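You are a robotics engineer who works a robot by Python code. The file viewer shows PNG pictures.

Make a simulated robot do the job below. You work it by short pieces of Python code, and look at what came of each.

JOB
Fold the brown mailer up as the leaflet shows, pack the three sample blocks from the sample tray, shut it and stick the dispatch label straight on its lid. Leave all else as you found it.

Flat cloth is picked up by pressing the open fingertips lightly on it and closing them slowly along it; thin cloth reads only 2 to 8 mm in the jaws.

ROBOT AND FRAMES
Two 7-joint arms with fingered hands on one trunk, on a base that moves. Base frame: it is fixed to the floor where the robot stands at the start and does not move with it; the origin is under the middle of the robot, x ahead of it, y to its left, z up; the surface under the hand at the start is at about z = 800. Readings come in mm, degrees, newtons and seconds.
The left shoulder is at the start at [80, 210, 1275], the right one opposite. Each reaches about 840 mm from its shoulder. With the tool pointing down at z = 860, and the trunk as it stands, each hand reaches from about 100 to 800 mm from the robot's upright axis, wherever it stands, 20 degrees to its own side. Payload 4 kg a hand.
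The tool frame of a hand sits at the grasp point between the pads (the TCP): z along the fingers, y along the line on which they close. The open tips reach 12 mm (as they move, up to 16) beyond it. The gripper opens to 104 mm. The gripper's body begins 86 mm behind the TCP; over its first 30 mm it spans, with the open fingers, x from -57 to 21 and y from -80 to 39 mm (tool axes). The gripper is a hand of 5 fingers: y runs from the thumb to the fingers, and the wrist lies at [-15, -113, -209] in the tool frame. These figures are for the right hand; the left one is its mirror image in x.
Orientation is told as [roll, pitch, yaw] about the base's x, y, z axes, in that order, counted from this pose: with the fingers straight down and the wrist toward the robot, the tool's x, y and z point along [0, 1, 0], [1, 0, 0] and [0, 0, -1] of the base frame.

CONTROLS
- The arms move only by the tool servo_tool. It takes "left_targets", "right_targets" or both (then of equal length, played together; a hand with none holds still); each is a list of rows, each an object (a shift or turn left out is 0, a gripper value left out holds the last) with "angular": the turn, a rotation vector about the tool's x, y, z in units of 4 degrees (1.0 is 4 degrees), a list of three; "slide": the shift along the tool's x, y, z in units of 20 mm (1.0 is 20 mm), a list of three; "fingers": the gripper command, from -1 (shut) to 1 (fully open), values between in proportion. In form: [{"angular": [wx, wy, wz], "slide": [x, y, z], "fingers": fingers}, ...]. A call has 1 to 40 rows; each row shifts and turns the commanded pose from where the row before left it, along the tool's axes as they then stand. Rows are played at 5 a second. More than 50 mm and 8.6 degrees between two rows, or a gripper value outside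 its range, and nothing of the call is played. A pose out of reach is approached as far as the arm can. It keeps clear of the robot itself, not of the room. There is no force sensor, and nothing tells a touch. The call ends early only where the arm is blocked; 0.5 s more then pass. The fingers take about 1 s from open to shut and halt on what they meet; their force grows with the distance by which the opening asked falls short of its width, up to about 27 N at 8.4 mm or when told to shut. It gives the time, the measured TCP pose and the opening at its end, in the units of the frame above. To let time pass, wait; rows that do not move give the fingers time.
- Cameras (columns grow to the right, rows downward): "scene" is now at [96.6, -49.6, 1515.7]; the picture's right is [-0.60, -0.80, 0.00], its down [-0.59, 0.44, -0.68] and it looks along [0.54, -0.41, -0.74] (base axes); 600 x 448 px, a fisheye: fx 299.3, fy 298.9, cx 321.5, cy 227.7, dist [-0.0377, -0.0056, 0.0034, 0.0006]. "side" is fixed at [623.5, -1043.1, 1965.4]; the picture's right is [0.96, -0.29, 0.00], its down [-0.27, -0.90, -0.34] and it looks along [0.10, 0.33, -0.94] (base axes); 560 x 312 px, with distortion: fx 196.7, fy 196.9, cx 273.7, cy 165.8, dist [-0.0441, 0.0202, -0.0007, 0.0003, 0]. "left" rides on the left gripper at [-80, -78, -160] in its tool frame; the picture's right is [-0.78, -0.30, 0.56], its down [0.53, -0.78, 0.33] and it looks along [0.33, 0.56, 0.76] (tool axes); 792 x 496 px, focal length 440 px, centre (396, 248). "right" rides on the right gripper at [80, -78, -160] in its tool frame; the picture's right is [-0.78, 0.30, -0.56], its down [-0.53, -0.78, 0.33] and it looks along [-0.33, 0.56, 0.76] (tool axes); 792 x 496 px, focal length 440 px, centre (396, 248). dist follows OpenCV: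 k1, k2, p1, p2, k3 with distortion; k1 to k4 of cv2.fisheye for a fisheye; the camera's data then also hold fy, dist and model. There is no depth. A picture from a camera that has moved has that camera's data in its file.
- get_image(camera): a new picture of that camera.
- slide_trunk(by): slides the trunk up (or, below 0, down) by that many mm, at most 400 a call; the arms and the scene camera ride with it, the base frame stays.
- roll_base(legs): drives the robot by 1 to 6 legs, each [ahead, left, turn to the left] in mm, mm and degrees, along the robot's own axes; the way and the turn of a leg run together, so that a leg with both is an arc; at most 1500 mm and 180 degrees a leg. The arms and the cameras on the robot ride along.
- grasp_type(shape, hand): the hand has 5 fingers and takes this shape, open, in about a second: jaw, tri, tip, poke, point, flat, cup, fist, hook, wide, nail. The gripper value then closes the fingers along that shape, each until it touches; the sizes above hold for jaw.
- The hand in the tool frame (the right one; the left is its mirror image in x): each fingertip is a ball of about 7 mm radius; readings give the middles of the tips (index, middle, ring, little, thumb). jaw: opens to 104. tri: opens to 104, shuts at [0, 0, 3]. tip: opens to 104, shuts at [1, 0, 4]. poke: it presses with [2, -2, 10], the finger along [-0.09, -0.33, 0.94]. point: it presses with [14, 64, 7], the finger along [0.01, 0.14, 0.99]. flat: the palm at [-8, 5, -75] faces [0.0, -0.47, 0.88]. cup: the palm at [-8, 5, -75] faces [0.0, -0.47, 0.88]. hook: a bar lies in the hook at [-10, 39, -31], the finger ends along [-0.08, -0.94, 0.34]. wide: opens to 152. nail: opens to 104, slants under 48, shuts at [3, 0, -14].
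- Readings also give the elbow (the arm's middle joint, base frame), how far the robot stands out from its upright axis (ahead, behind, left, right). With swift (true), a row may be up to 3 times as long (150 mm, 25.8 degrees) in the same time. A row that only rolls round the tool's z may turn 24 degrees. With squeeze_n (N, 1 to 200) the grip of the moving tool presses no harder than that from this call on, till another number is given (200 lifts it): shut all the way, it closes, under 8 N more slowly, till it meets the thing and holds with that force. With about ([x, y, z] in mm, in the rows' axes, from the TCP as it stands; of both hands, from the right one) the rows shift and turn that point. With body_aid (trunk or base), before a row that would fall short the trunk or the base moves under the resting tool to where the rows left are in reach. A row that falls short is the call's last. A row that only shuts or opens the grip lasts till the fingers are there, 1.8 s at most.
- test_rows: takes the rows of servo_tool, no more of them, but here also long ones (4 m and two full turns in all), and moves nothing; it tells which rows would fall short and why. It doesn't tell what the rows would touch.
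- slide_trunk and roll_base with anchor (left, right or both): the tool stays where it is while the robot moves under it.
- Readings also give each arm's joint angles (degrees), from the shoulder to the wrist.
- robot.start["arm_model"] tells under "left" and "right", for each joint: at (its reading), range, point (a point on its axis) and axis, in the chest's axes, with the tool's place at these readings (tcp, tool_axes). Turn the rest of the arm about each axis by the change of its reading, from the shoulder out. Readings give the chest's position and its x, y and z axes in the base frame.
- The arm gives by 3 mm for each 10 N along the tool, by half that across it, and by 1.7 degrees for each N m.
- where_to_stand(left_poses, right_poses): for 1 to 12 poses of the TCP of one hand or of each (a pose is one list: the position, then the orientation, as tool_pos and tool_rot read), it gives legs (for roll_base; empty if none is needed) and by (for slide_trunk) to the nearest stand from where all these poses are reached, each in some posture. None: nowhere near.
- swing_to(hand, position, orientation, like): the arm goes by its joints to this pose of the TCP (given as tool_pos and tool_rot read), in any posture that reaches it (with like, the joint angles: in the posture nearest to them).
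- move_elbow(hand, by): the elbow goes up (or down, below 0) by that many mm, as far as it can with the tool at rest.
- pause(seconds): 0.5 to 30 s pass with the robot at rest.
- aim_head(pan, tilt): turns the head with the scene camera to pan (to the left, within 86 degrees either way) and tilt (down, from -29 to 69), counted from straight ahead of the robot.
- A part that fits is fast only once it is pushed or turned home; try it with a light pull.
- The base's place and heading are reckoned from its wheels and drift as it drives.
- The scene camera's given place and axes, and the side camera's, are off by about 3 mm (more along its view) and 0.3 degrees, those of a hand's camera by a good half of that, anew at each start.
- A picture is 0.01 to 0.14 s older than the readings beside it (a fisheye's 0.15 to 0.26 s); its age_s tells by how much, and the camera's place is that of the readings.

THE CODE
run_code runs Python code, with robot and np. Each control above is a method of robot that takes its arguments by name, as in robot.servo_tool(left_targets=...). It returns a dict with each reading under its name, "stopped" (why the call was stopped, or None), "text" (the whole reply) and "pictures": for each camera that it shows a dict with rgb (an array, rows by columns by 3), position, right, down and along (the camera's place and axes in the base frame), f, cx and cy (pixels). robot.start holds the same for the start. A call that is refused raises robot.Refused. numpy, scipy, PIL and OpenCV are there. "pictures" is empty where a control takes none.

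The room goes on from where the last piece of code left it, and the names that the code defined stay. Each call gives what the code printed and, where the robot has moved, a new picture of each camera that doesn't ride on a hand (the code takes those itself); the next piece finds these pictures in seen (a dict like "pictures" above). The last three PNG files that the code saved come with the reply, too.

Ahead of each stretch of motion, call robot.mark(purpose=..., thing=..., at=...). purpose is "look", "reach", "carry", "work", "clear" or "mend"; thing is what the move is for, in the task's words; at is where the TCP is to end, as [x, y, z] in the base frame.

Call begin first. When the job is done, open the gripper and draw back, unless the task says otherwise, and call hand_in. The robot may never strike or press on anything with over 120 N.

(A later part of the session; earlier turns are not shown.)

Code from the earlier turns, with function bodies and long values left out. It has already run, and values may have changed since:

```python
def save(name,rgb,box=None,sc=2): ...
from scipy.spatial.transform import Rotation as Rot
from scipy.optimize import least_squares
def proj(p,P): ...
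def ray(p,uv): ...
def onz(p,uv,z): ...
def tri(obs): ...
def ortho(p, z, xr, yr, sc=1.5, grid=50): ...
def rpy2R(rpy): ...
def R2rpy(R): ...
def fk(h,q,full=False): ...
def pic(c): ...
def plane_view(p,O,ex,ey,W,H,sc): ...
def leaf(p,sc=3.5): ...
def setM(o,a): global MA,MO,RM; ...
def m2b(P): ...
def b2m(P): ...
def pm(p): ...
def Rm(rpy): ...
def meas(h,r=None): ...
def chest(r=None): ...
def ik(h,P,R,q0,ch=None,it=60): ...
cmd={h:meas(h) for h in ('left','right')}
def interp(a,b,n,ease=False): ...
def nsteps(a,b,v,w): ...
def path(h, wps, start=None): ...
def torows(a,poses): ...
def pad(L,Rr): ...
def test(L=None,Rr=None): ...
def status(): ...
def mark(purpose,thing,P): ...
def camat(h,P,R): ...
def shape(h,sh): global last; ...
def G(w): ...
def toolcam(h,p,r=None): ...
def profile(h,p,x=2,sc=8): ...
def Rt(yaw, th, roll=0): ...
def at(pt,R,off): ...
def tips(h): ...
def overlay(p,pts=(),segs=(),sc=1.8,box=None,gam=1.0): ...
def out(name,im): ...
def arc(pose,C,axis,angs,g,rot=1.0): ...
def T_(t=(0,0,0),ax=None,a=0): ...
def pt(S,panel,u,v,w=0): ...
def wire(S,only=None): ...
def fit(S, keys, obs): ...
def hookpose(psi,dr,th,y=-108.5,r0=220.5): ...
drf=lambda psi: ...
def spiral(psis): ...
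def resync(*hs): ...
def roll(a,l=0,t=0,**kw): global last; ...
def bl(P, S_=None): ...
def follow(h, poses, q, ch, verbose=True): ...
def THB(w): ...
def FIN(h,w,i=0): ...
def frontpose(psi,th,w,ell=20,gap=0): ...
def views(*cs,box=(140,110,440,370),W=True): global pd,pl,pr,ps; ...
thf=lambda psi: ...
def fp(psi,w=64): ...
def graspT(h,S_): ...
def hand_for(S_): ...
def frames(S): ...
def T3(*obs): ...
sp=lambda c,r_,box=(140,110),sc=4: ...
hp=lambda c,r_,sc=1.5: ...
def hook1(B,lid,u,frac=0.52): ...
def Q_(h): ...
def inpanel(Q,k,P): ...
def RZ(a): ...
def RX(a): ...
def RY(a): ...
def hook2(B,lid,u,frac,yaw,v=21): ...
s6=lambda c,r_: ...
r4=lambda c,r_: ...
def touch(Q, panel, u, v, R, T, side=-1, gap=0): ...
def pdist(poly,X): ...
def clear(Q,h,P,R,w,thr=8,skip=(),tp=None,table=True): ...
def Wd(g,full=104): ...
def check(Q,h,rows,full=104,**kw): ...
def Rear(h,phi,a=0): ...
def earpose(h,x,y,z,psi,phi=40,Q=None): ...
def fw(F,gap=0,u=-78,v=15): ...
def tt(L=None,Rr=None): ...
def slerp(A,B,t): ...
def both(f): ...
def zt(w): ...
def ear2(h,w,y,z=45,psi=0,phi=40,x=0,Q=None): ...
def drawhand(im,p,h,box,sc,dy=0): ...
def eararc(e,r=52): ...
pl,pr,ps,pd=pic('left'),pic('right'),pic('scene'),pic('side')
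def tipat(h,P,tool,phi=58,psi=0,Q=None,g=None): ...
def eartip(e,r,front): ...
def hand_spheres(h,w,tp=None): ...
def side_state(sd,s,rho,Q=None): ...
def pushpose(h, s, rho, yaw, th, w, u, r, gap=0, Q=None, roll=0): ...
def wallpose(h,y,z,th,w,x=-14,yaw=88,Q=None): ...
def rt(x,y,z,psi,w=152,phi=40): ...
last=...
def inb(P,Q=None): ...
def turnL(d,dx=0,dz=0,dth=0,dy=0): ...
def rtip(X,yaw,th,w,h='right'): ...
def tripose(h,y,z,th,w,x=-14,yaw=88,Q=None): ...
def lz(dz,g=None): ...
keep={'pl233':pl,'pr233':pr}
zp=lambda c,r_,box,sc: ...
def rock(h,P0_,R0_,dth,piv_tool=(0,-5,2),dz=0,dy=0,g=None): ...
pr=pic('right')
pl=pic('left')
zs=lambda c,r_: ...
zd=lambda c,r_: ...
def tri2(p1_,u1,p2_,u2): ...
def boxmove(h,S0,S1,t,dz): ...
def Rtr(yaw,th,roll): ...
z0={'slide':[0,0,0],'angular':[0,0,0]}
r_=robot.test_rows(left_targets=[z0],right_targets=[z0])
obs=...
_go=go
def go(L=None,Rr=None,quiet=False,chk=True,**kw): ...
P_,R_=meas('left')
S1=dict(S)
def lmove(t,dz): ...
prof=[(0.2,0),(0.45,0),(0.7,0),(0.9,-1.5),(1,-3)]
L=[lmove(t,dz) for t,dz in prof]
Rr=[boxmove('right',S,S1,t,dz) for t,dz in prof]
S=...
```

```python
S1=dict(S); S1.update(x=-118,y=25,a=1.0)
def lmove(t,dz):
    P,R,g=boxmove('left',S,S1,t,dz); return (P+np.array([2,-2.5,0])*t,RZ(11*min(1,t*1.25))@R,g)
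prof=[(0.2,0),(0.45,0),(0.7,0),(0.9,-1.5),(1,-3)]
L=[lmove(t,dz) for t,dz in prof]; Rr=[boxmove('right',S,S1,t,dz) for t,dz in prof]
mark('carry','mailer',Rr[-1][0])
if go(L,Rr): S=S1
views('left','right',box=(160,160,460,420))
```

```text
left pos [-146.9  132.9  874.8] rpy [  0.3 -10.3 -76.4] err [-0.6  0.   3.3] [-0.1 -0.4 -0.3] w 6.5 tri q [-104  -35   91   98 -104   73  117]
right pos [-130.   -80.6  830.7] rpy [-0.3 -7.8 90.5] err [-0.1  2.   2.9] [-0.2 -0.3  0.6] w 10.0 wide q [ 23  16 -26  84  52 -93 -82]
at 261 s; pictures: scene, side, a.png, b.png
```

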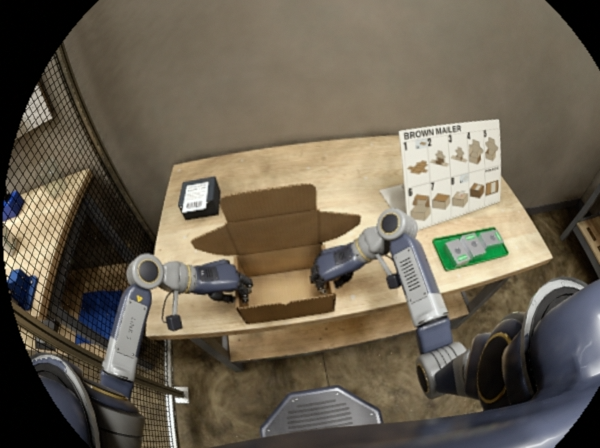

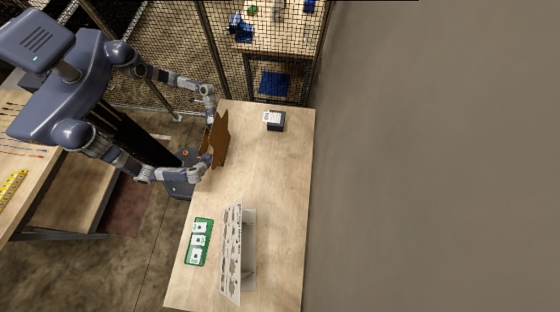

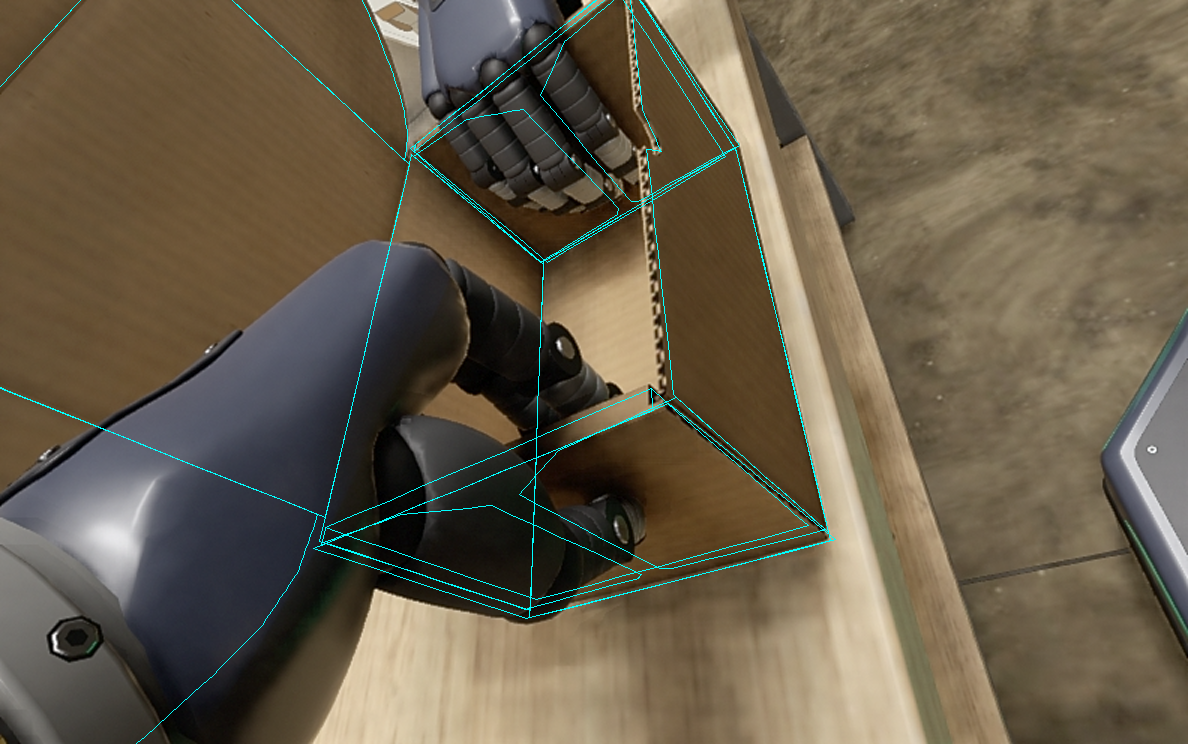

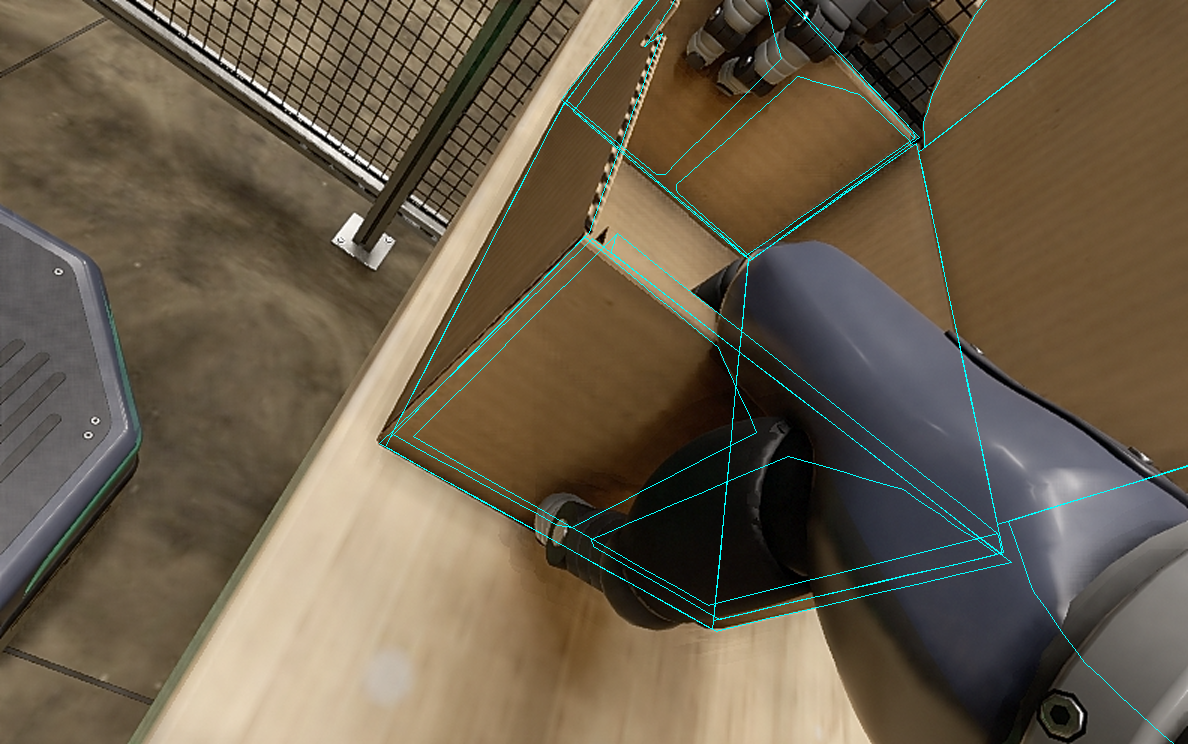

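```python
Pl,Rl=cmd['left']; Pr,Rr_=cmd['right']
L=path('left',[(Pl+[0,0,3],Rl,G(30),5,2),(Pl+[0,3,30],Rl,G(44),15),(Pl+[0,15,62],Rl,G(50),20),([-140,225,975],Rt(-62,14),G(56),30)])
hov1=np.array([-92,-455,915.]); R1=Rt(5.5,0,-22)
Rr=path('right',[(Pr+[0,1,3],Rr_,34/76-1,5,2),(Pr+[0,2,30],Rr_,40/76-1,15),(Pr+[0,-2,105],Rr_,46/76-1,28),([-150,-200,965],slerp(Rr_,R1,.33),70/76-1,45),([-125,-350,955],slerp(Rr_,R1,.75),96/76-1,45),(hov1,R1,104/76-1,35)])
check(S,'right',Rr[4:],full=152,thr=6); print(len(L),len(Rr))
mark('clear','mailer',Rr[7][0])
if go(L[:7],Rr[:7],quiet=True,chk=True) :
    mark('reach','first sample block',hov1)
    if go(L[7:],Rr[7:]): shape('right','tri')
views('left','right','scene',box=(160,160,460,420),W=False)
```

```text
9 20
left pos [-139.4  225.7  974.9] rpy [  0.3 -13.7 -62.1] err [ 0.6  0.7 -0.1] [ 0.4 -0.1 -0. ] w 54.7 tri q [-93 -46 100 106 -91  77 128]
right pos [ -91.3 -454.6  913.3] rpy [-21.6   0.    5.4] err [ 0.7  0.4 -1.7] [ 0.4  0.  -0.1] w 104.9 wide q [ 43  16  -6 102  12 -76 -47]
at 268 s; pictures: scene, side, a.png, b.png, c.png
```

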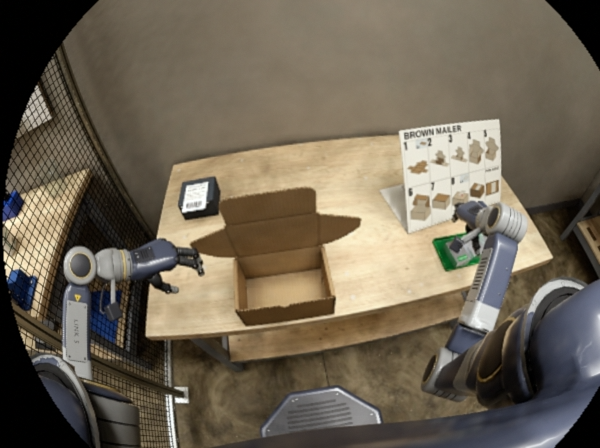

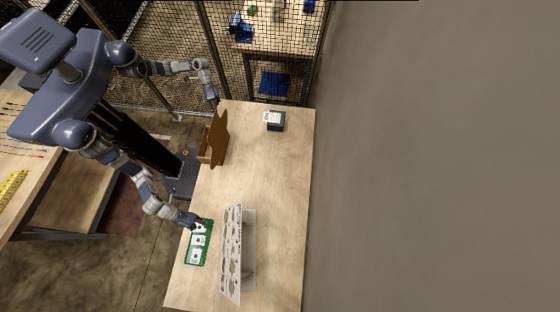

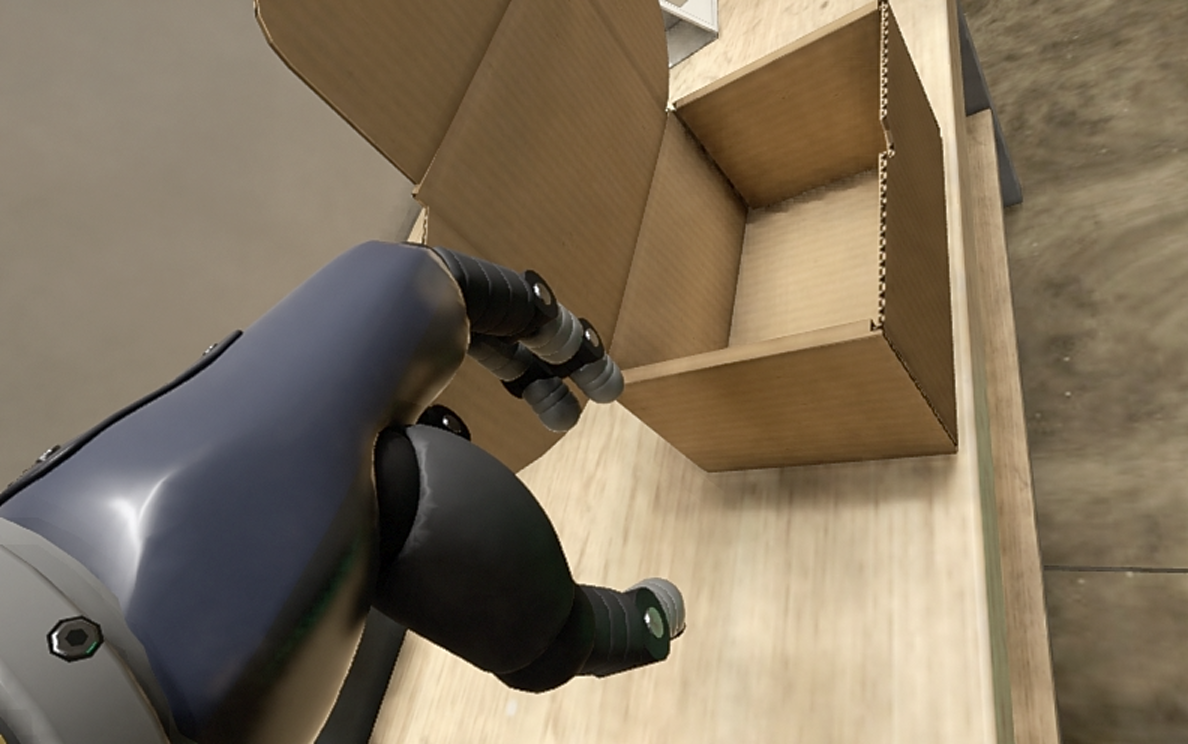

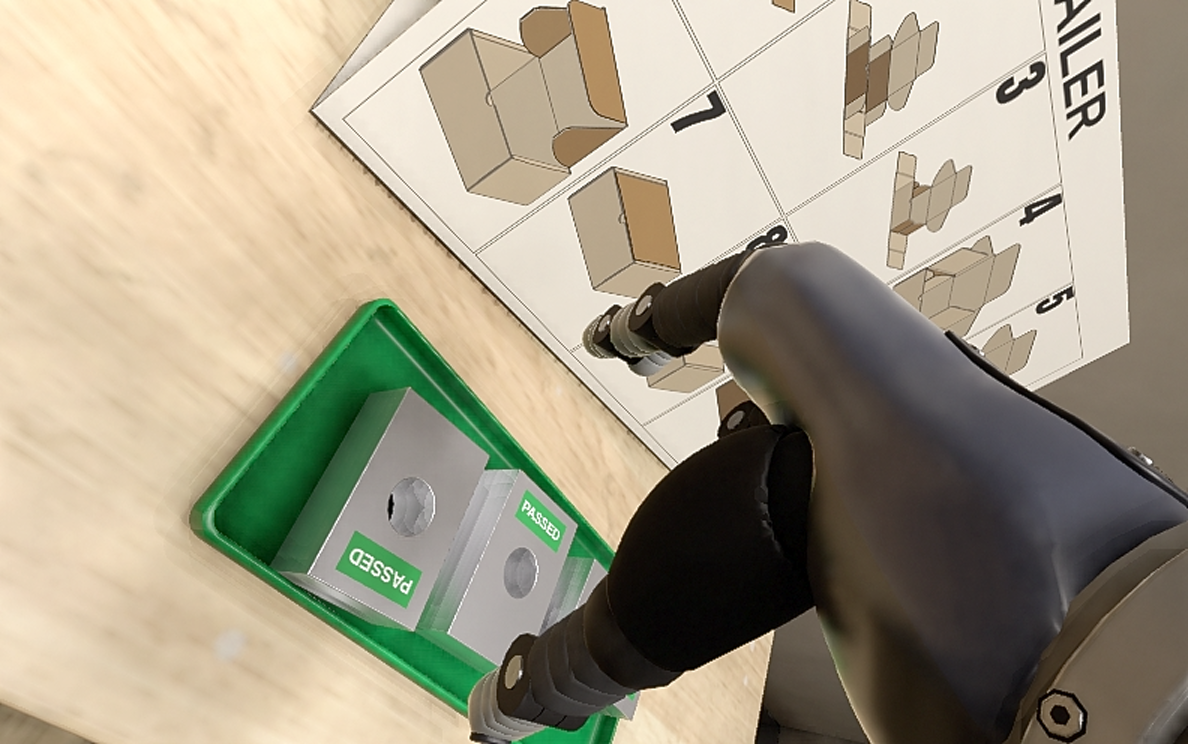

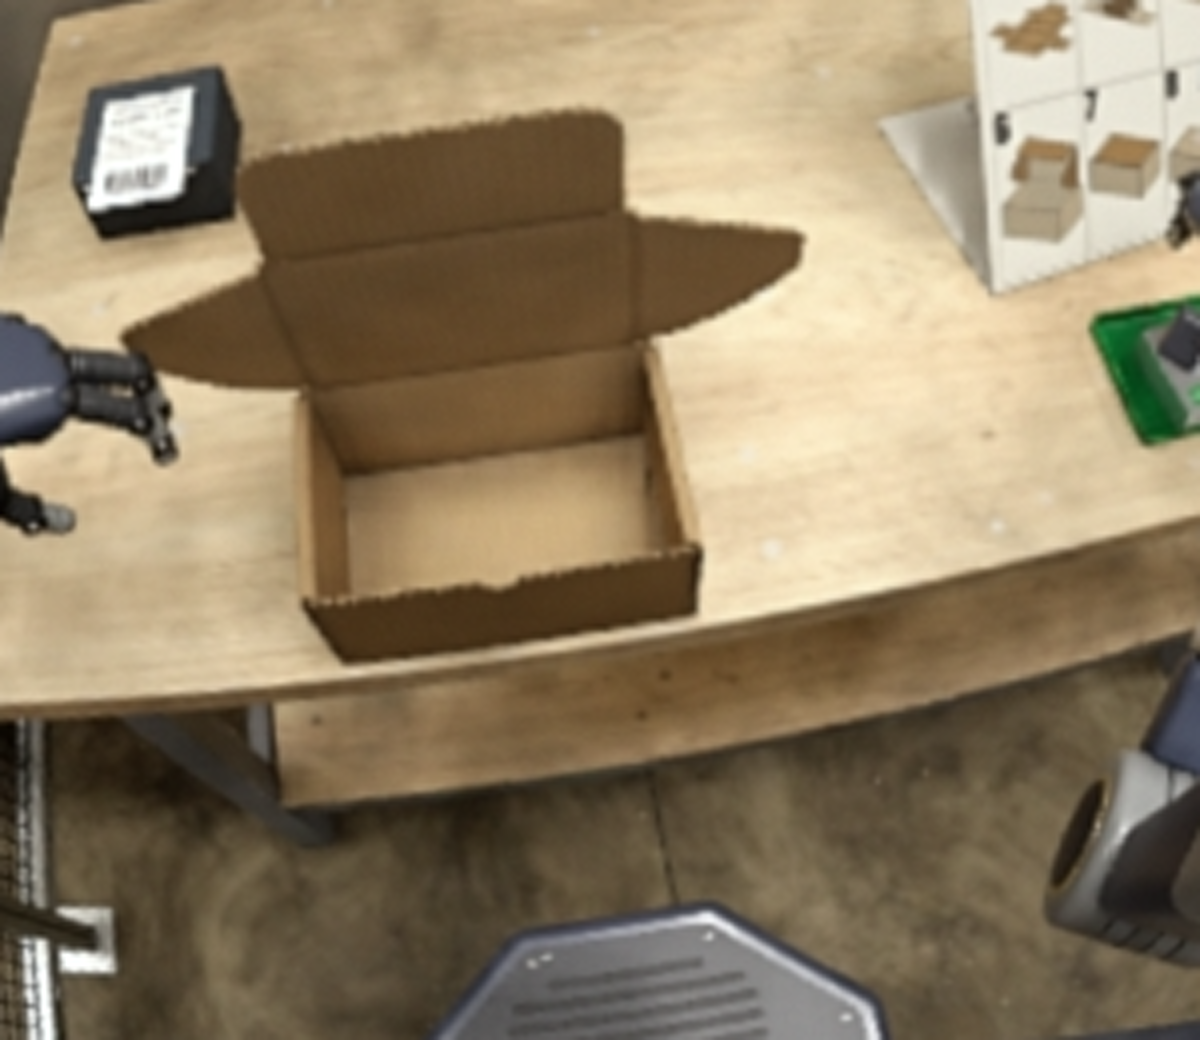

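```python
keep['pr268']=pr
def fitblock(p,obs,x0,Hfix=None):
    # obs: ((sx,sy,top),(col,row)); params x,y,yaw,L,W,ztop
    def res(v):
        x,y,a,Lx,Wy,zt_=v; o=[]
        for (sx,sy,top),px in obs:
            X=np.array([x,y,0])+RZ(a)@[sx*Lx/2,sy*Wy/2,0]+[0,0,zt_ if top else 803]; o+=list(proj(pm(p),X)-np.array(px))
        if Hfix: o+=[(zt_-Hfix[0])*3,(Lx-Hfix[1])*1,(Wy-Hfix[2])*1]
        return o
    s_=least_squares(res,x0); print(s_.x.round(1),s_.fun.round(1)); return s_.x
b1=fitblock(pr,[((1,1,1),hp(411,387)),((1,-1,1),hp(490,456)),((-1,-1,1),hp(416,630)),((-1,1,1),hp(307,574)),((1,1,0),hp(371,394)),((-1,1,0),hp(272,566)),((0,0,1),hp(412,507))],[-87,-462,5,75,52,838])
b2=fitblock(pr,[((1,1,1),hp(521,470)),((1,-1,1),hp(577,523)),((-1,1,1),hp(447,633)),((0,0,1),hp(521,572))],[-75,-529,5,75,52,838],Hfix=(b1[5],b1[3],b1[4]))
print(T3((pr,hp(412,507)),(pd,zd(440,312))),T3((pr,hp(521,572)),(pd,zd(418,543))))
print('tray',T3((pr,hp(196,520)),(pd,zd(375,125))),T3((pr,hp(381,300)),(pd,zd(705,185))))
for z in (810,814,818): print(z,onz(pm(pr),hp(330,622),z).round(1),onz(pm(pr),hp(338,612),z).round(1))
out('a.png',overlay(pr,sc=4,box=(110,190,420,496)))
obs=[(pl,'sL',(-68.3,104),hp(884,332)),(pl,'sL',(-68.3,0),hp(957,452)),(pl,'sL',(68.3,0),hp(708,471)),(pl,'sR',(-68.3,0),hp(942,140)),(pl,'B',(102.5,-105),hp(669,108)),(pl,'base',(65,-100.5),hp(748,207)),(pl,'lid',(130.5,96.7),hp(413,192)),(pl,'tuck',(79.5,68),hp(258,3))]
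S=fit(S,['x','y','a','B','lid'],obs[:-1])
```

```text
[ -88.7 -464.3    6.8   74.3   50.3  826.7] [-1.   0.4  0.2  0.4 -0.4 -0.1  1.1 -0.9  0.7 -0.5 -0.9  1.3  0.3 -0.5]
[ -77.2 -530.4    4.4   74.7   49.6  826.7] [-0.8 -0.7  0.4  0.8  0.6 -0.  -0.2 -0.  -0.   0.4 -0.7]
(array([ -90.5, -463.4,  829.2]), [0.8, 0.8]) (array([ -79.1, -529.7,  829. ]), [1.5, 1.5])
tray (array([-132.4, -410.4,  812.5]), [0.9, 0.9]) (array([ -24.7, -412.8,  806.8]), [1.0, 1.0])
810 [-133.2 -471.1  810. ] [-129.1 -471.8  810. ]
814 [-134.1 -468.6  814. ] [-130.  -469.2  814. ]
818 [-134.9 -466.   818. ] [-130.9 -466.6  818. ]
{'x': -123.8, 'y': 24.5, 'a': 0.1, 'B': 88.0, 'lid': 5.0} res [-1.7 -1.2  1.4 -0.3 -1.6 -0.3  1.5 -1.6  0.5  0.7  0.7  4.   0.2  0.5]
at 268 s; pictures: a.png
```

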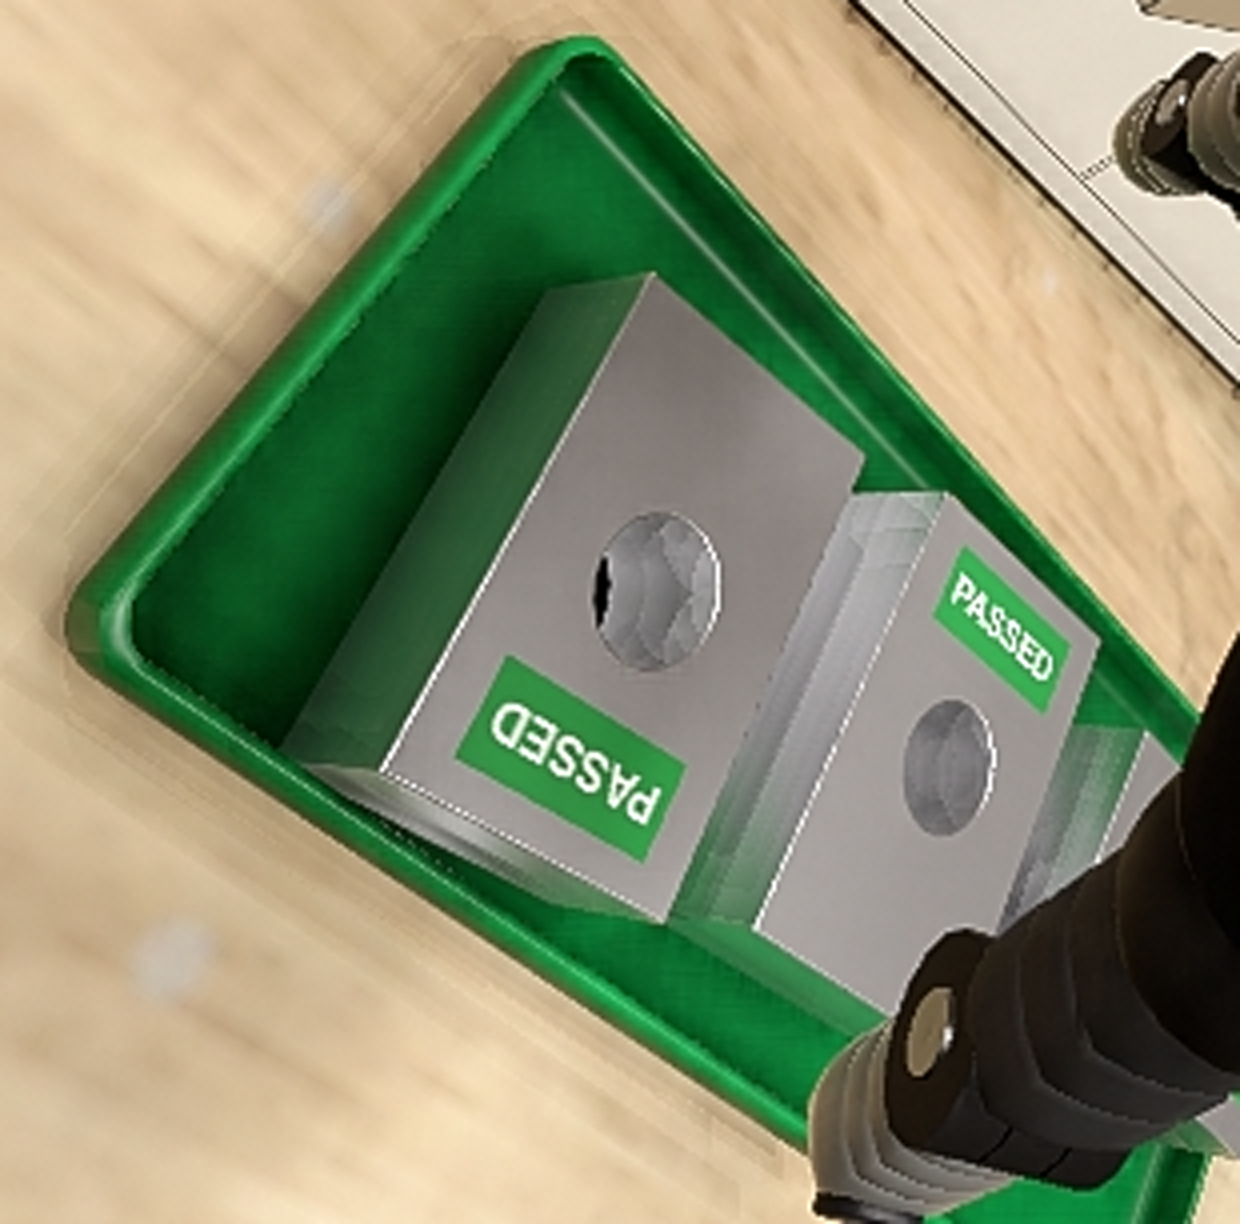

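```python
S['x']=-123
BLK={1:(-89.5,-464,6.8,-3,-20),2:(-78,-530,4.4,0,-3),3:(-68.5,-608,1,0,-15)}
def pickpose(k,z=822.5):
    x,y,a,th,ro=BLK[k]; R=Rt(a,th,ro); P=np.array([x,y,z],float); P[:2]-=(R@[0,0,3])[:2]; return P-[0.4,0.4,0],R
P1,R1=pickpose(1)
rows=path('right',[(P1+[0,0,32],R1,G(92),28),(P1+[0,0,8],R1,G(92),12),(P1,R1,G(92),8)])
mark('reach','first sample block',P1)
if go(None,rows):
    print(tips('right').round(1)); pr=pic('right'); out('a.png',overlay(pr,sc=1.5))
    if abs(meas('right')[0][2]-P1[2])<2.5:
        go(None,[(P1,R1,-1)],squeeze_n=200); print(tips('right').round(1)); pr=pic('right'); out('b.png',overlay(pr,sc=1.5))
```

```text
left pos [-139.3  225.5  974.8] rpy [  0.3 -13.7 -62.1] err [ 0.7  0.5 -0.2] [ 0.4 -0.1 -0. ] w 54.7 tri q [-93 -46 100 106 -91  77 128]
right pos [ -89.5 -462.6  821.4] rpy [-19.8   3.1   6.6] err [ 0.3  0.8 -1.1] [ 0.2  0.1 -0.2] w 90.8 tri q [ 43  13  -6  87  14 -64 -53]
[[ -37.8 -450.6  812.7]
 [ -36.  -466.3  818. ]
 [ -92.6 -467.6  882.2]
 [ -92.1 -475.9  892.8]
 [-141.6 -469.6  821.6]]
left pos [-139.5  225.4  975. ] rpy [  0.3 -13.7 -62.1] err [0.5 0.4 0. ] [ 0.4 -0.1 -0. ] w 54.7 tri q [-93 -46 100 106 -91  77 128]
right pos [ -90.9 -462.3  822.8] rpy [-19.8   3.1   6.6] err [-1.   1.   0.3] [ 0.2  0.1 -0.2] w 67.1 tri q [ 43  13  -6  88  14 -64 -53]
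[[ -50.4 -452.   813.9]
 [ -48.3 -467.4  820. ]
 [ -92.9 -466.6  887.5]
 [ -94.  -474.9  896.3]
 [-132.3 -467.8  821.8]]
at 271 s; pictures: scene, side, a.png, b.png
```

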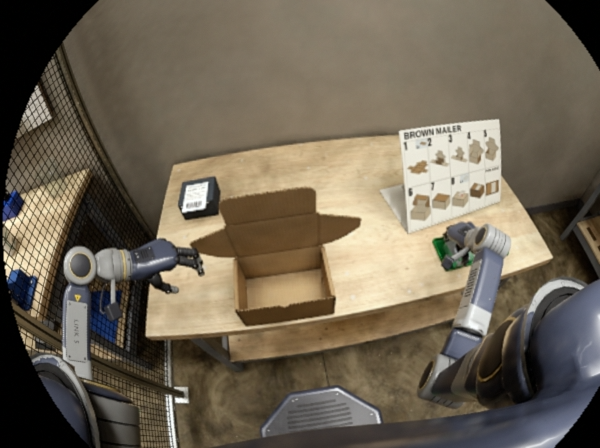

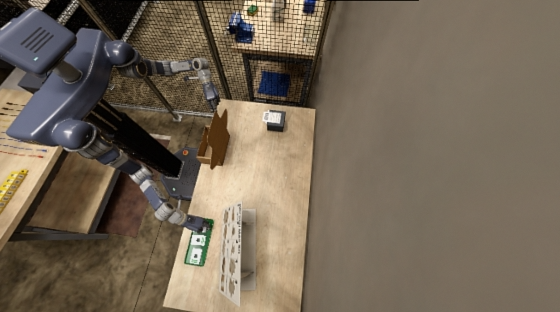

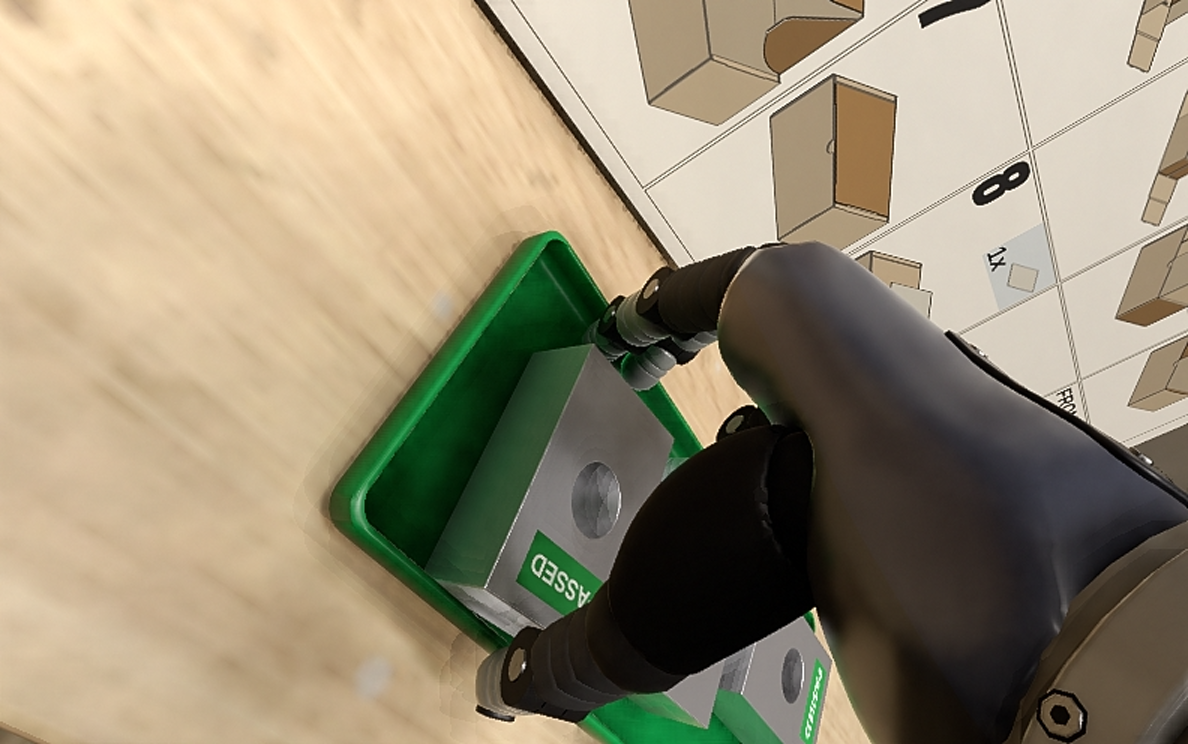

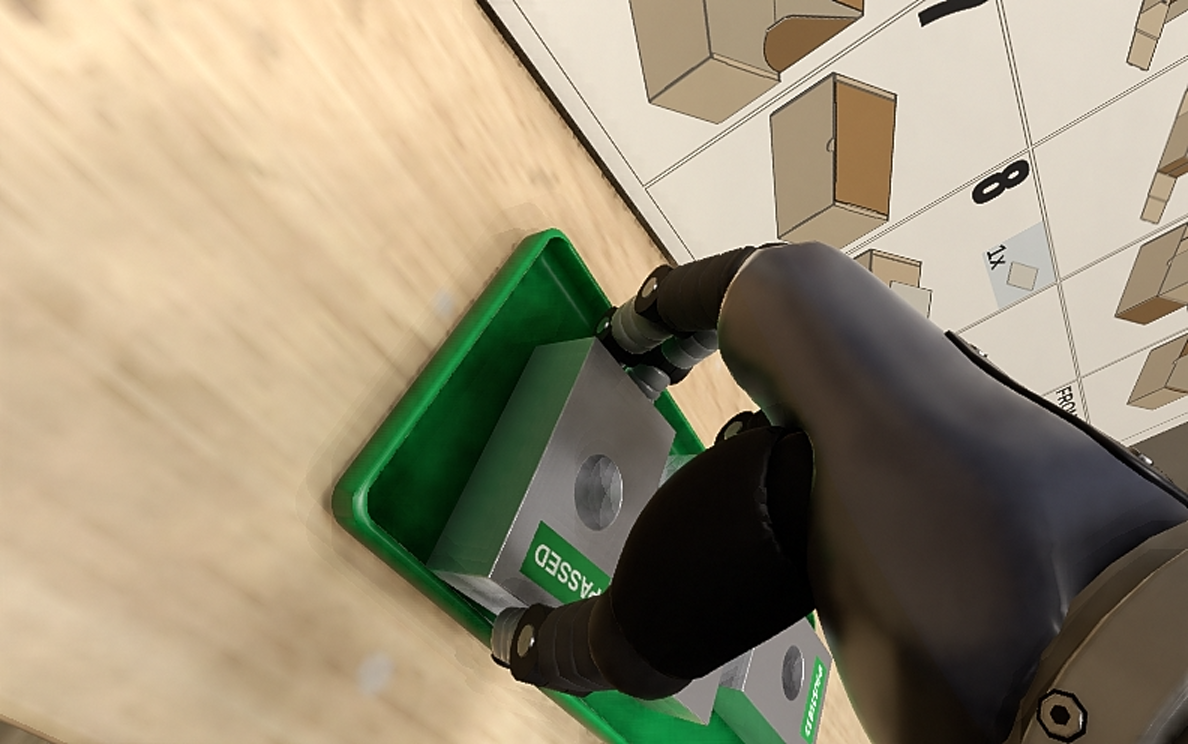

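```python
def placeR(k,yaw): return Rt(yaw+S['a'],BLK[k][3],BLK[k][4])
Rp=placeR(1,90)
up=path('right',[(P1+[0,0,8],R1,-1,8),(P1+[-2,4,48],R1,-1,20)])
mark('carry','first sample block',bl([28,24,21]))
if go(None,up,quiet=True):
    print(last['right_grip_width'])
    if last['right_grip_width']>55:
        rows=path('right',[([-125,-350,940],slerp(R1,Rp,.3),-1,40),([-142,-180,958],slerp(R1,Rp,.78),-1,40),([-122,0,955],Rp,-1,40),(bl([8,22,138]),Rp,-1,25)])
        go(None,rows)
views('left','right',W=True)
```

```text
65.5
left pos [-140.8  226.8  975.3] rpy [  0.2 -13.9 -62.1] err [-0.8  1.8  0.3] [ 0.2 -0.1 -0.1] w 54.7 tri q [-93 -46 100 106 -91  77 128]
right pos [-113.9   46.4  941.2] rpy [-20.    2.7  90.1] err [ 1.1 -0.1  1.2] [ 0.3  0.  -0. ] w 64.1 tri q [  3  25 -38 102  32 -85 -52]
at 277 s; pictures: scene, side, a.png, b.png
```

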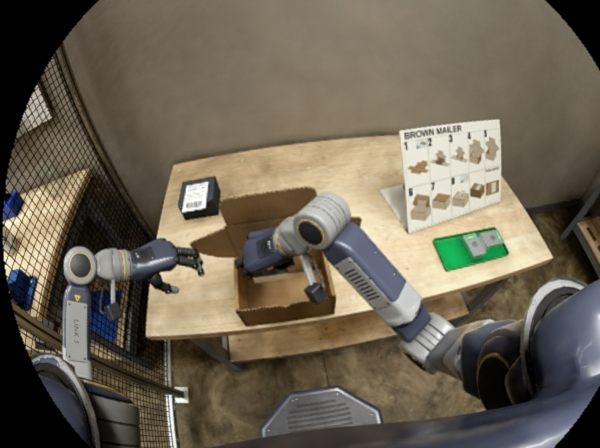

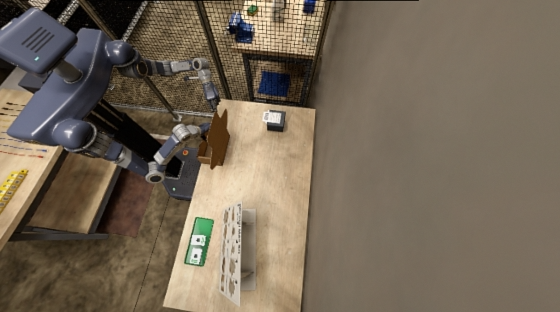

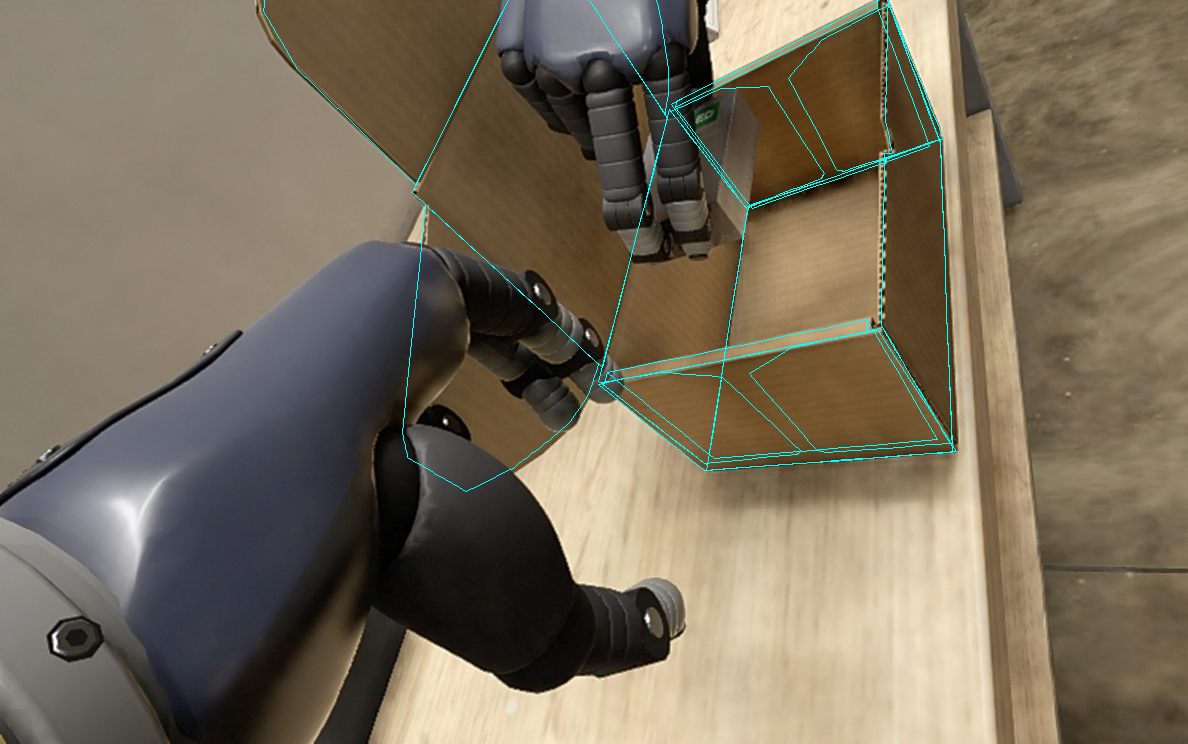

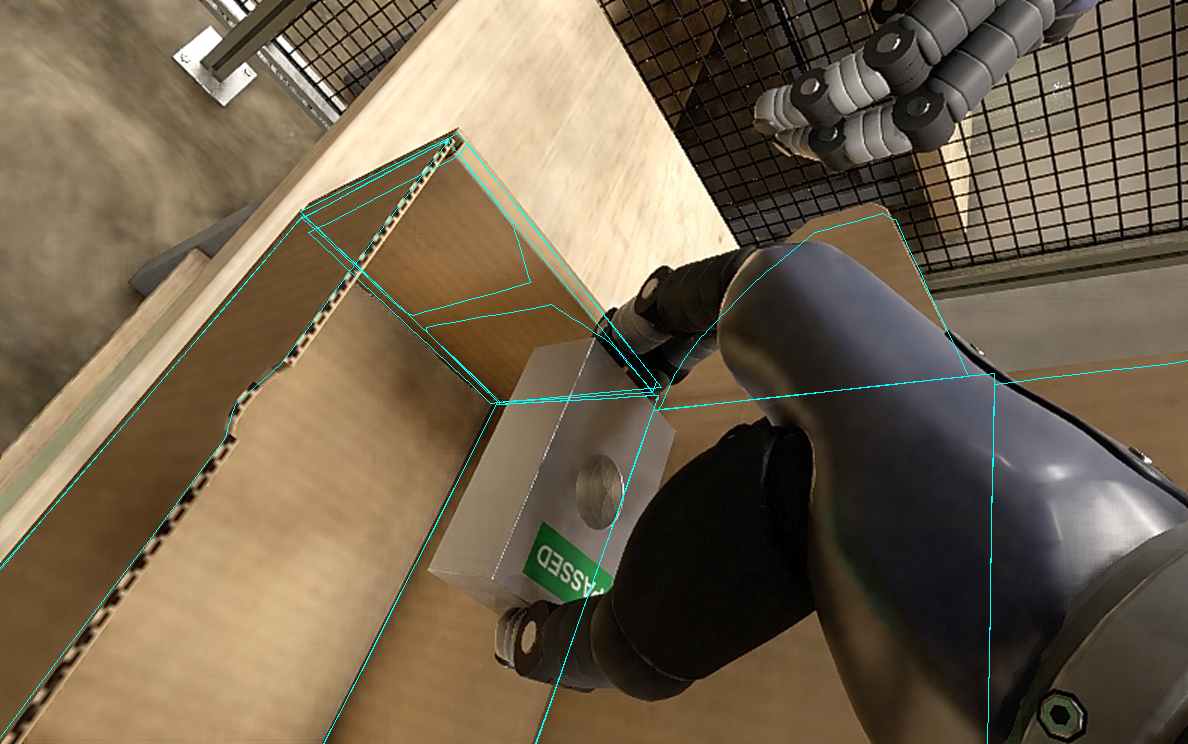

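```python
def inhand(p,obs,R_guess,dims=(74.5,50,25)):
    P_,R_=meas('right')
    def res(v):
        R=Rot.from_rotvec(np.radians(v[3:])).as_matrix()@R_guess; o=[]
        for s_,px in obs: o+=list(proj(pm(p),v[:3]+R@(np.array(s_)*dims/2))-np.array(px))
        return o
    s_=least_squares(res,np.r_[P_+[0,0,-6],0,0,0]); R=Rot.from_rotvec(np.radians(s_.x[3:])).as_matrix()@R_guess
    C=np.array([s_.x[:3]+R@(np.array([i,j,k])*dims/2) for i in(-1,1) for j in(-1,1) for k in(-1,1)])
    print('centre-TCP',(s_.x[:3]-P_).round(1),'rot',s_.x[3:].round(1),'lowest',(C[:,2].min()-P_[2]).round(1),'res',np.round(s_.fun,1)); return s_.x[:3]-P_,C-P_
off1,C1=inhand(pr,[((1,1,1),hp(596,337)),((1,-1,1),hp(676,431)),((-1,1,1),hp(493,577)),((1,1,-1),hp(536,347)),((-1,1,-1),hp(429,569)),((0,0,1),hp(600,492))],RZ(90))
print(inb(tips('right')).round(1))
```

```text
centre-TCP [ 2.7  1.2 -7.5] rot [ 0.2 -0.2  0.9] lowest -20.3 res [-0.1  0.3  0.2  0.1  0.1  0.5 -0.5  0.2 -0.3 -0.8  0.6 -0.4]
[[  2.7  63.  130.8]
 [ 19.1  63.7 136.7]
 [  9.6  21.3 209.6]
 [ 19.5  19.5 218.6]
 [ 10.8 -19.5 138.6]]
at 277 s; pictures: none, as the robot has not moved
```

```python
Pp=bl([24.3,23.8,20.3])
rows=path('right',[(bl([12,23,75]),Rp,-1,30),(bl([23,23.8,34]),Rp,-1,20),(Pp,Rp,-1,6)])
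mark('carry','first sample block',Pp)
if go(None,rows):
    out('a.png',overlay(pic('right'),segs=wire(S),sc=1.5,gam=.8))
    mark('clear','first sample block',bl([6,20,140]))
    go(None,[(Pp,Rp,G(84))])
    print(inb(tips('right')).round(1)); out('b.png',overlay(pic('right'),sc=1.5,gam=.8)); out('c.png',overlay(pic('left'),sc=1.5,gam=.8))
```

```text
left pos [-140.9  226.7  975.3] rpy [  0.2 -13.9 -62.1] err [-0.9  1.7  0.3] [ 0.2 -0.1 -0.1] w 54.7 tri q [-93 -46 100 106 -91  77 128]
right pos [-98.6  50.2 823.5] rpy [-20.    2.7  90.1] err [0.1 1.9 1.2] [ 0.3  0.  -0. ] w 64.1 tri q [  4  17 -38  86  30 -66 -65]
left pos [-141.   226.6  975.3] rpy [  0.2 -13.9 -62.1] err [-1.   1.6  0.3] [ 0.2 -0.1 -0.1] w 54.7 tri q [-93 -46 100 106 -91  77 128]
right pos [-98.7  50.3 824. ] rpy [-20.    2.7  90.1] err [0.  2.  1.7] [ 0.3  0.  -0. ] w 83.0 tri q [  4  17 -38  86  30 -66 -65]
[[ 17.1  74.5  12.5]
 [ 34.4  74.2  19.2]
 [ 28.7  22.1  83.2]
 [ 37.2  20.4  94.6]
 [ 25.1 -24.   21.9]]
at 280 s; pictures: scene, side, a.png, b.png, c.png
```

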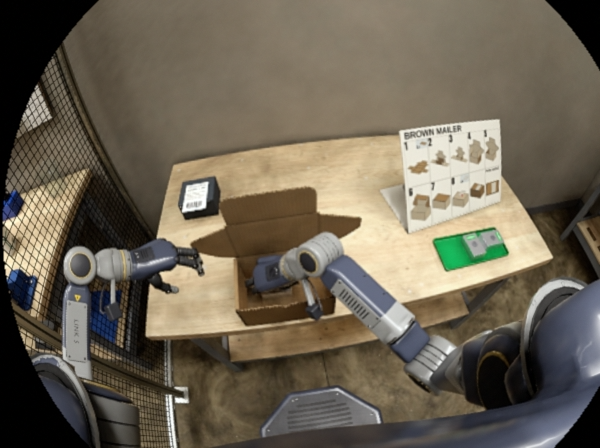

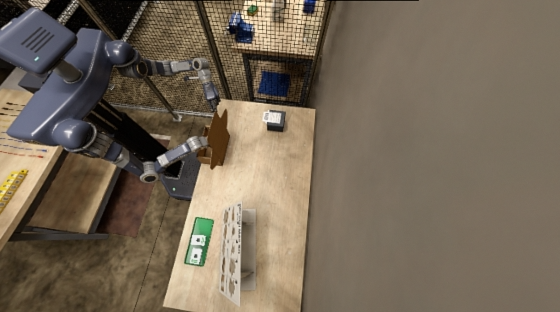

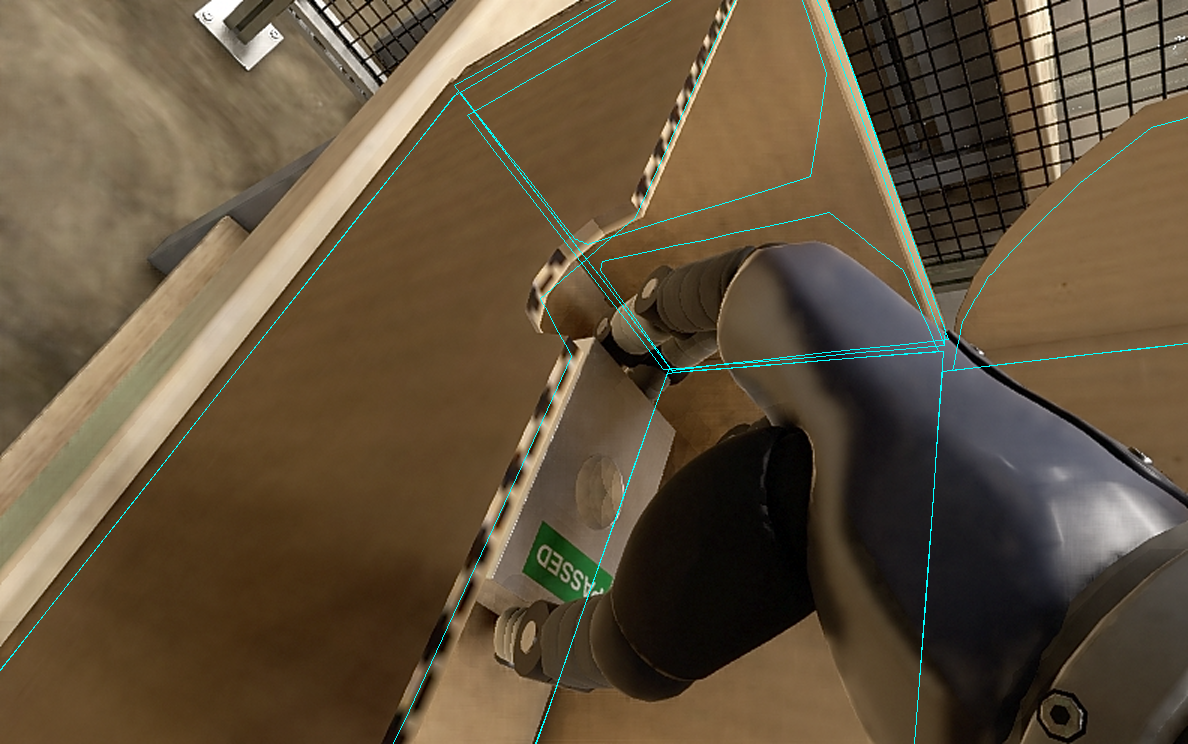

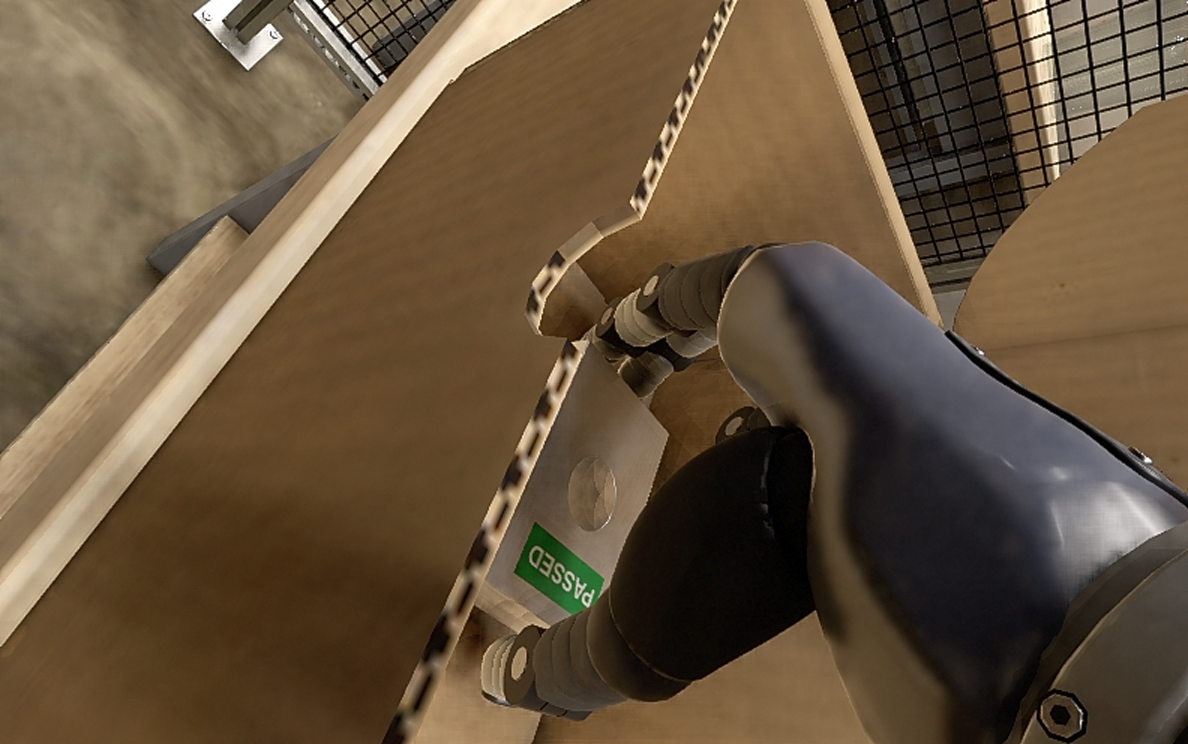

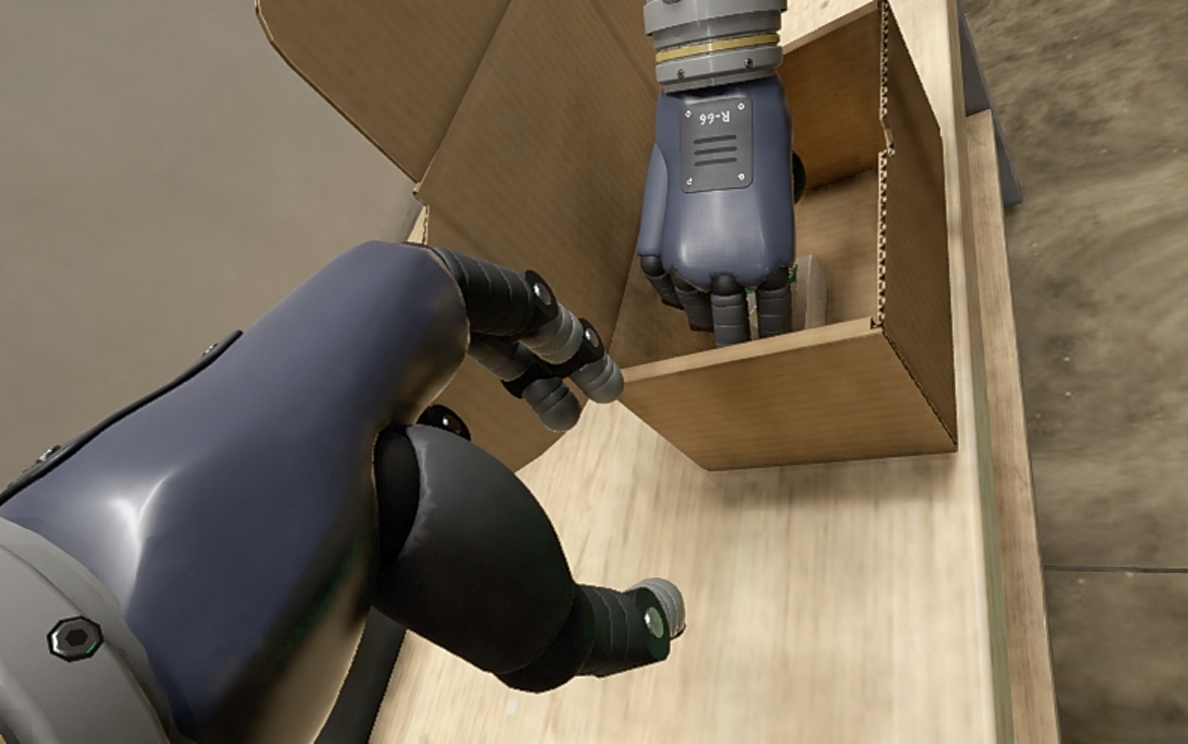

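```python
BLK[2]=(-78,-530,4.4,-3,-3)
P2,R2=pickpose(2,822.5)
out_=path('right',[(bl([20,22,50]),Rp,G(84),18),(bl([6,16,128]),Rp,G(84),35)])
rows=path('right',[([-135,-60,950],slerp(Rp,R2,.08),G(88),45),([-142,-230,945],slerp(Rp,R2,.4),G(90),48),([-112,-430,915],slerp(Rp,R2,.85),G(92),48),(P2+[0,3,45],R2,G(92),40)],start=out_[-1])
if go(None,out_,quiet=True):
    keep['b1in']=pic('right')
    mark('reach','second sample block',P2)
    go(None,rows)
views('right','left',W=False); keep['pr285']=pr
```

```text
left pos [-140.2  224.9  975.6] rpy [  0.1 -13.8 -62.1] err [-0.2 -0.1  0.6] [ 0.2  0.  -0.1] w 54.7 tri q [-93 -46 100 106 -92  77 128]
right pos [ -78.7 -526.4  865.6] rpy [-3.   2.8  4.7] err [-0.4  0.8 -1.9] [ 0.  -0.2  0.3] w 90.9 tri q [ 50  33   0  70  26 -81 -54]
at 286 s; pictures: scene, side, a.png, b.png
```

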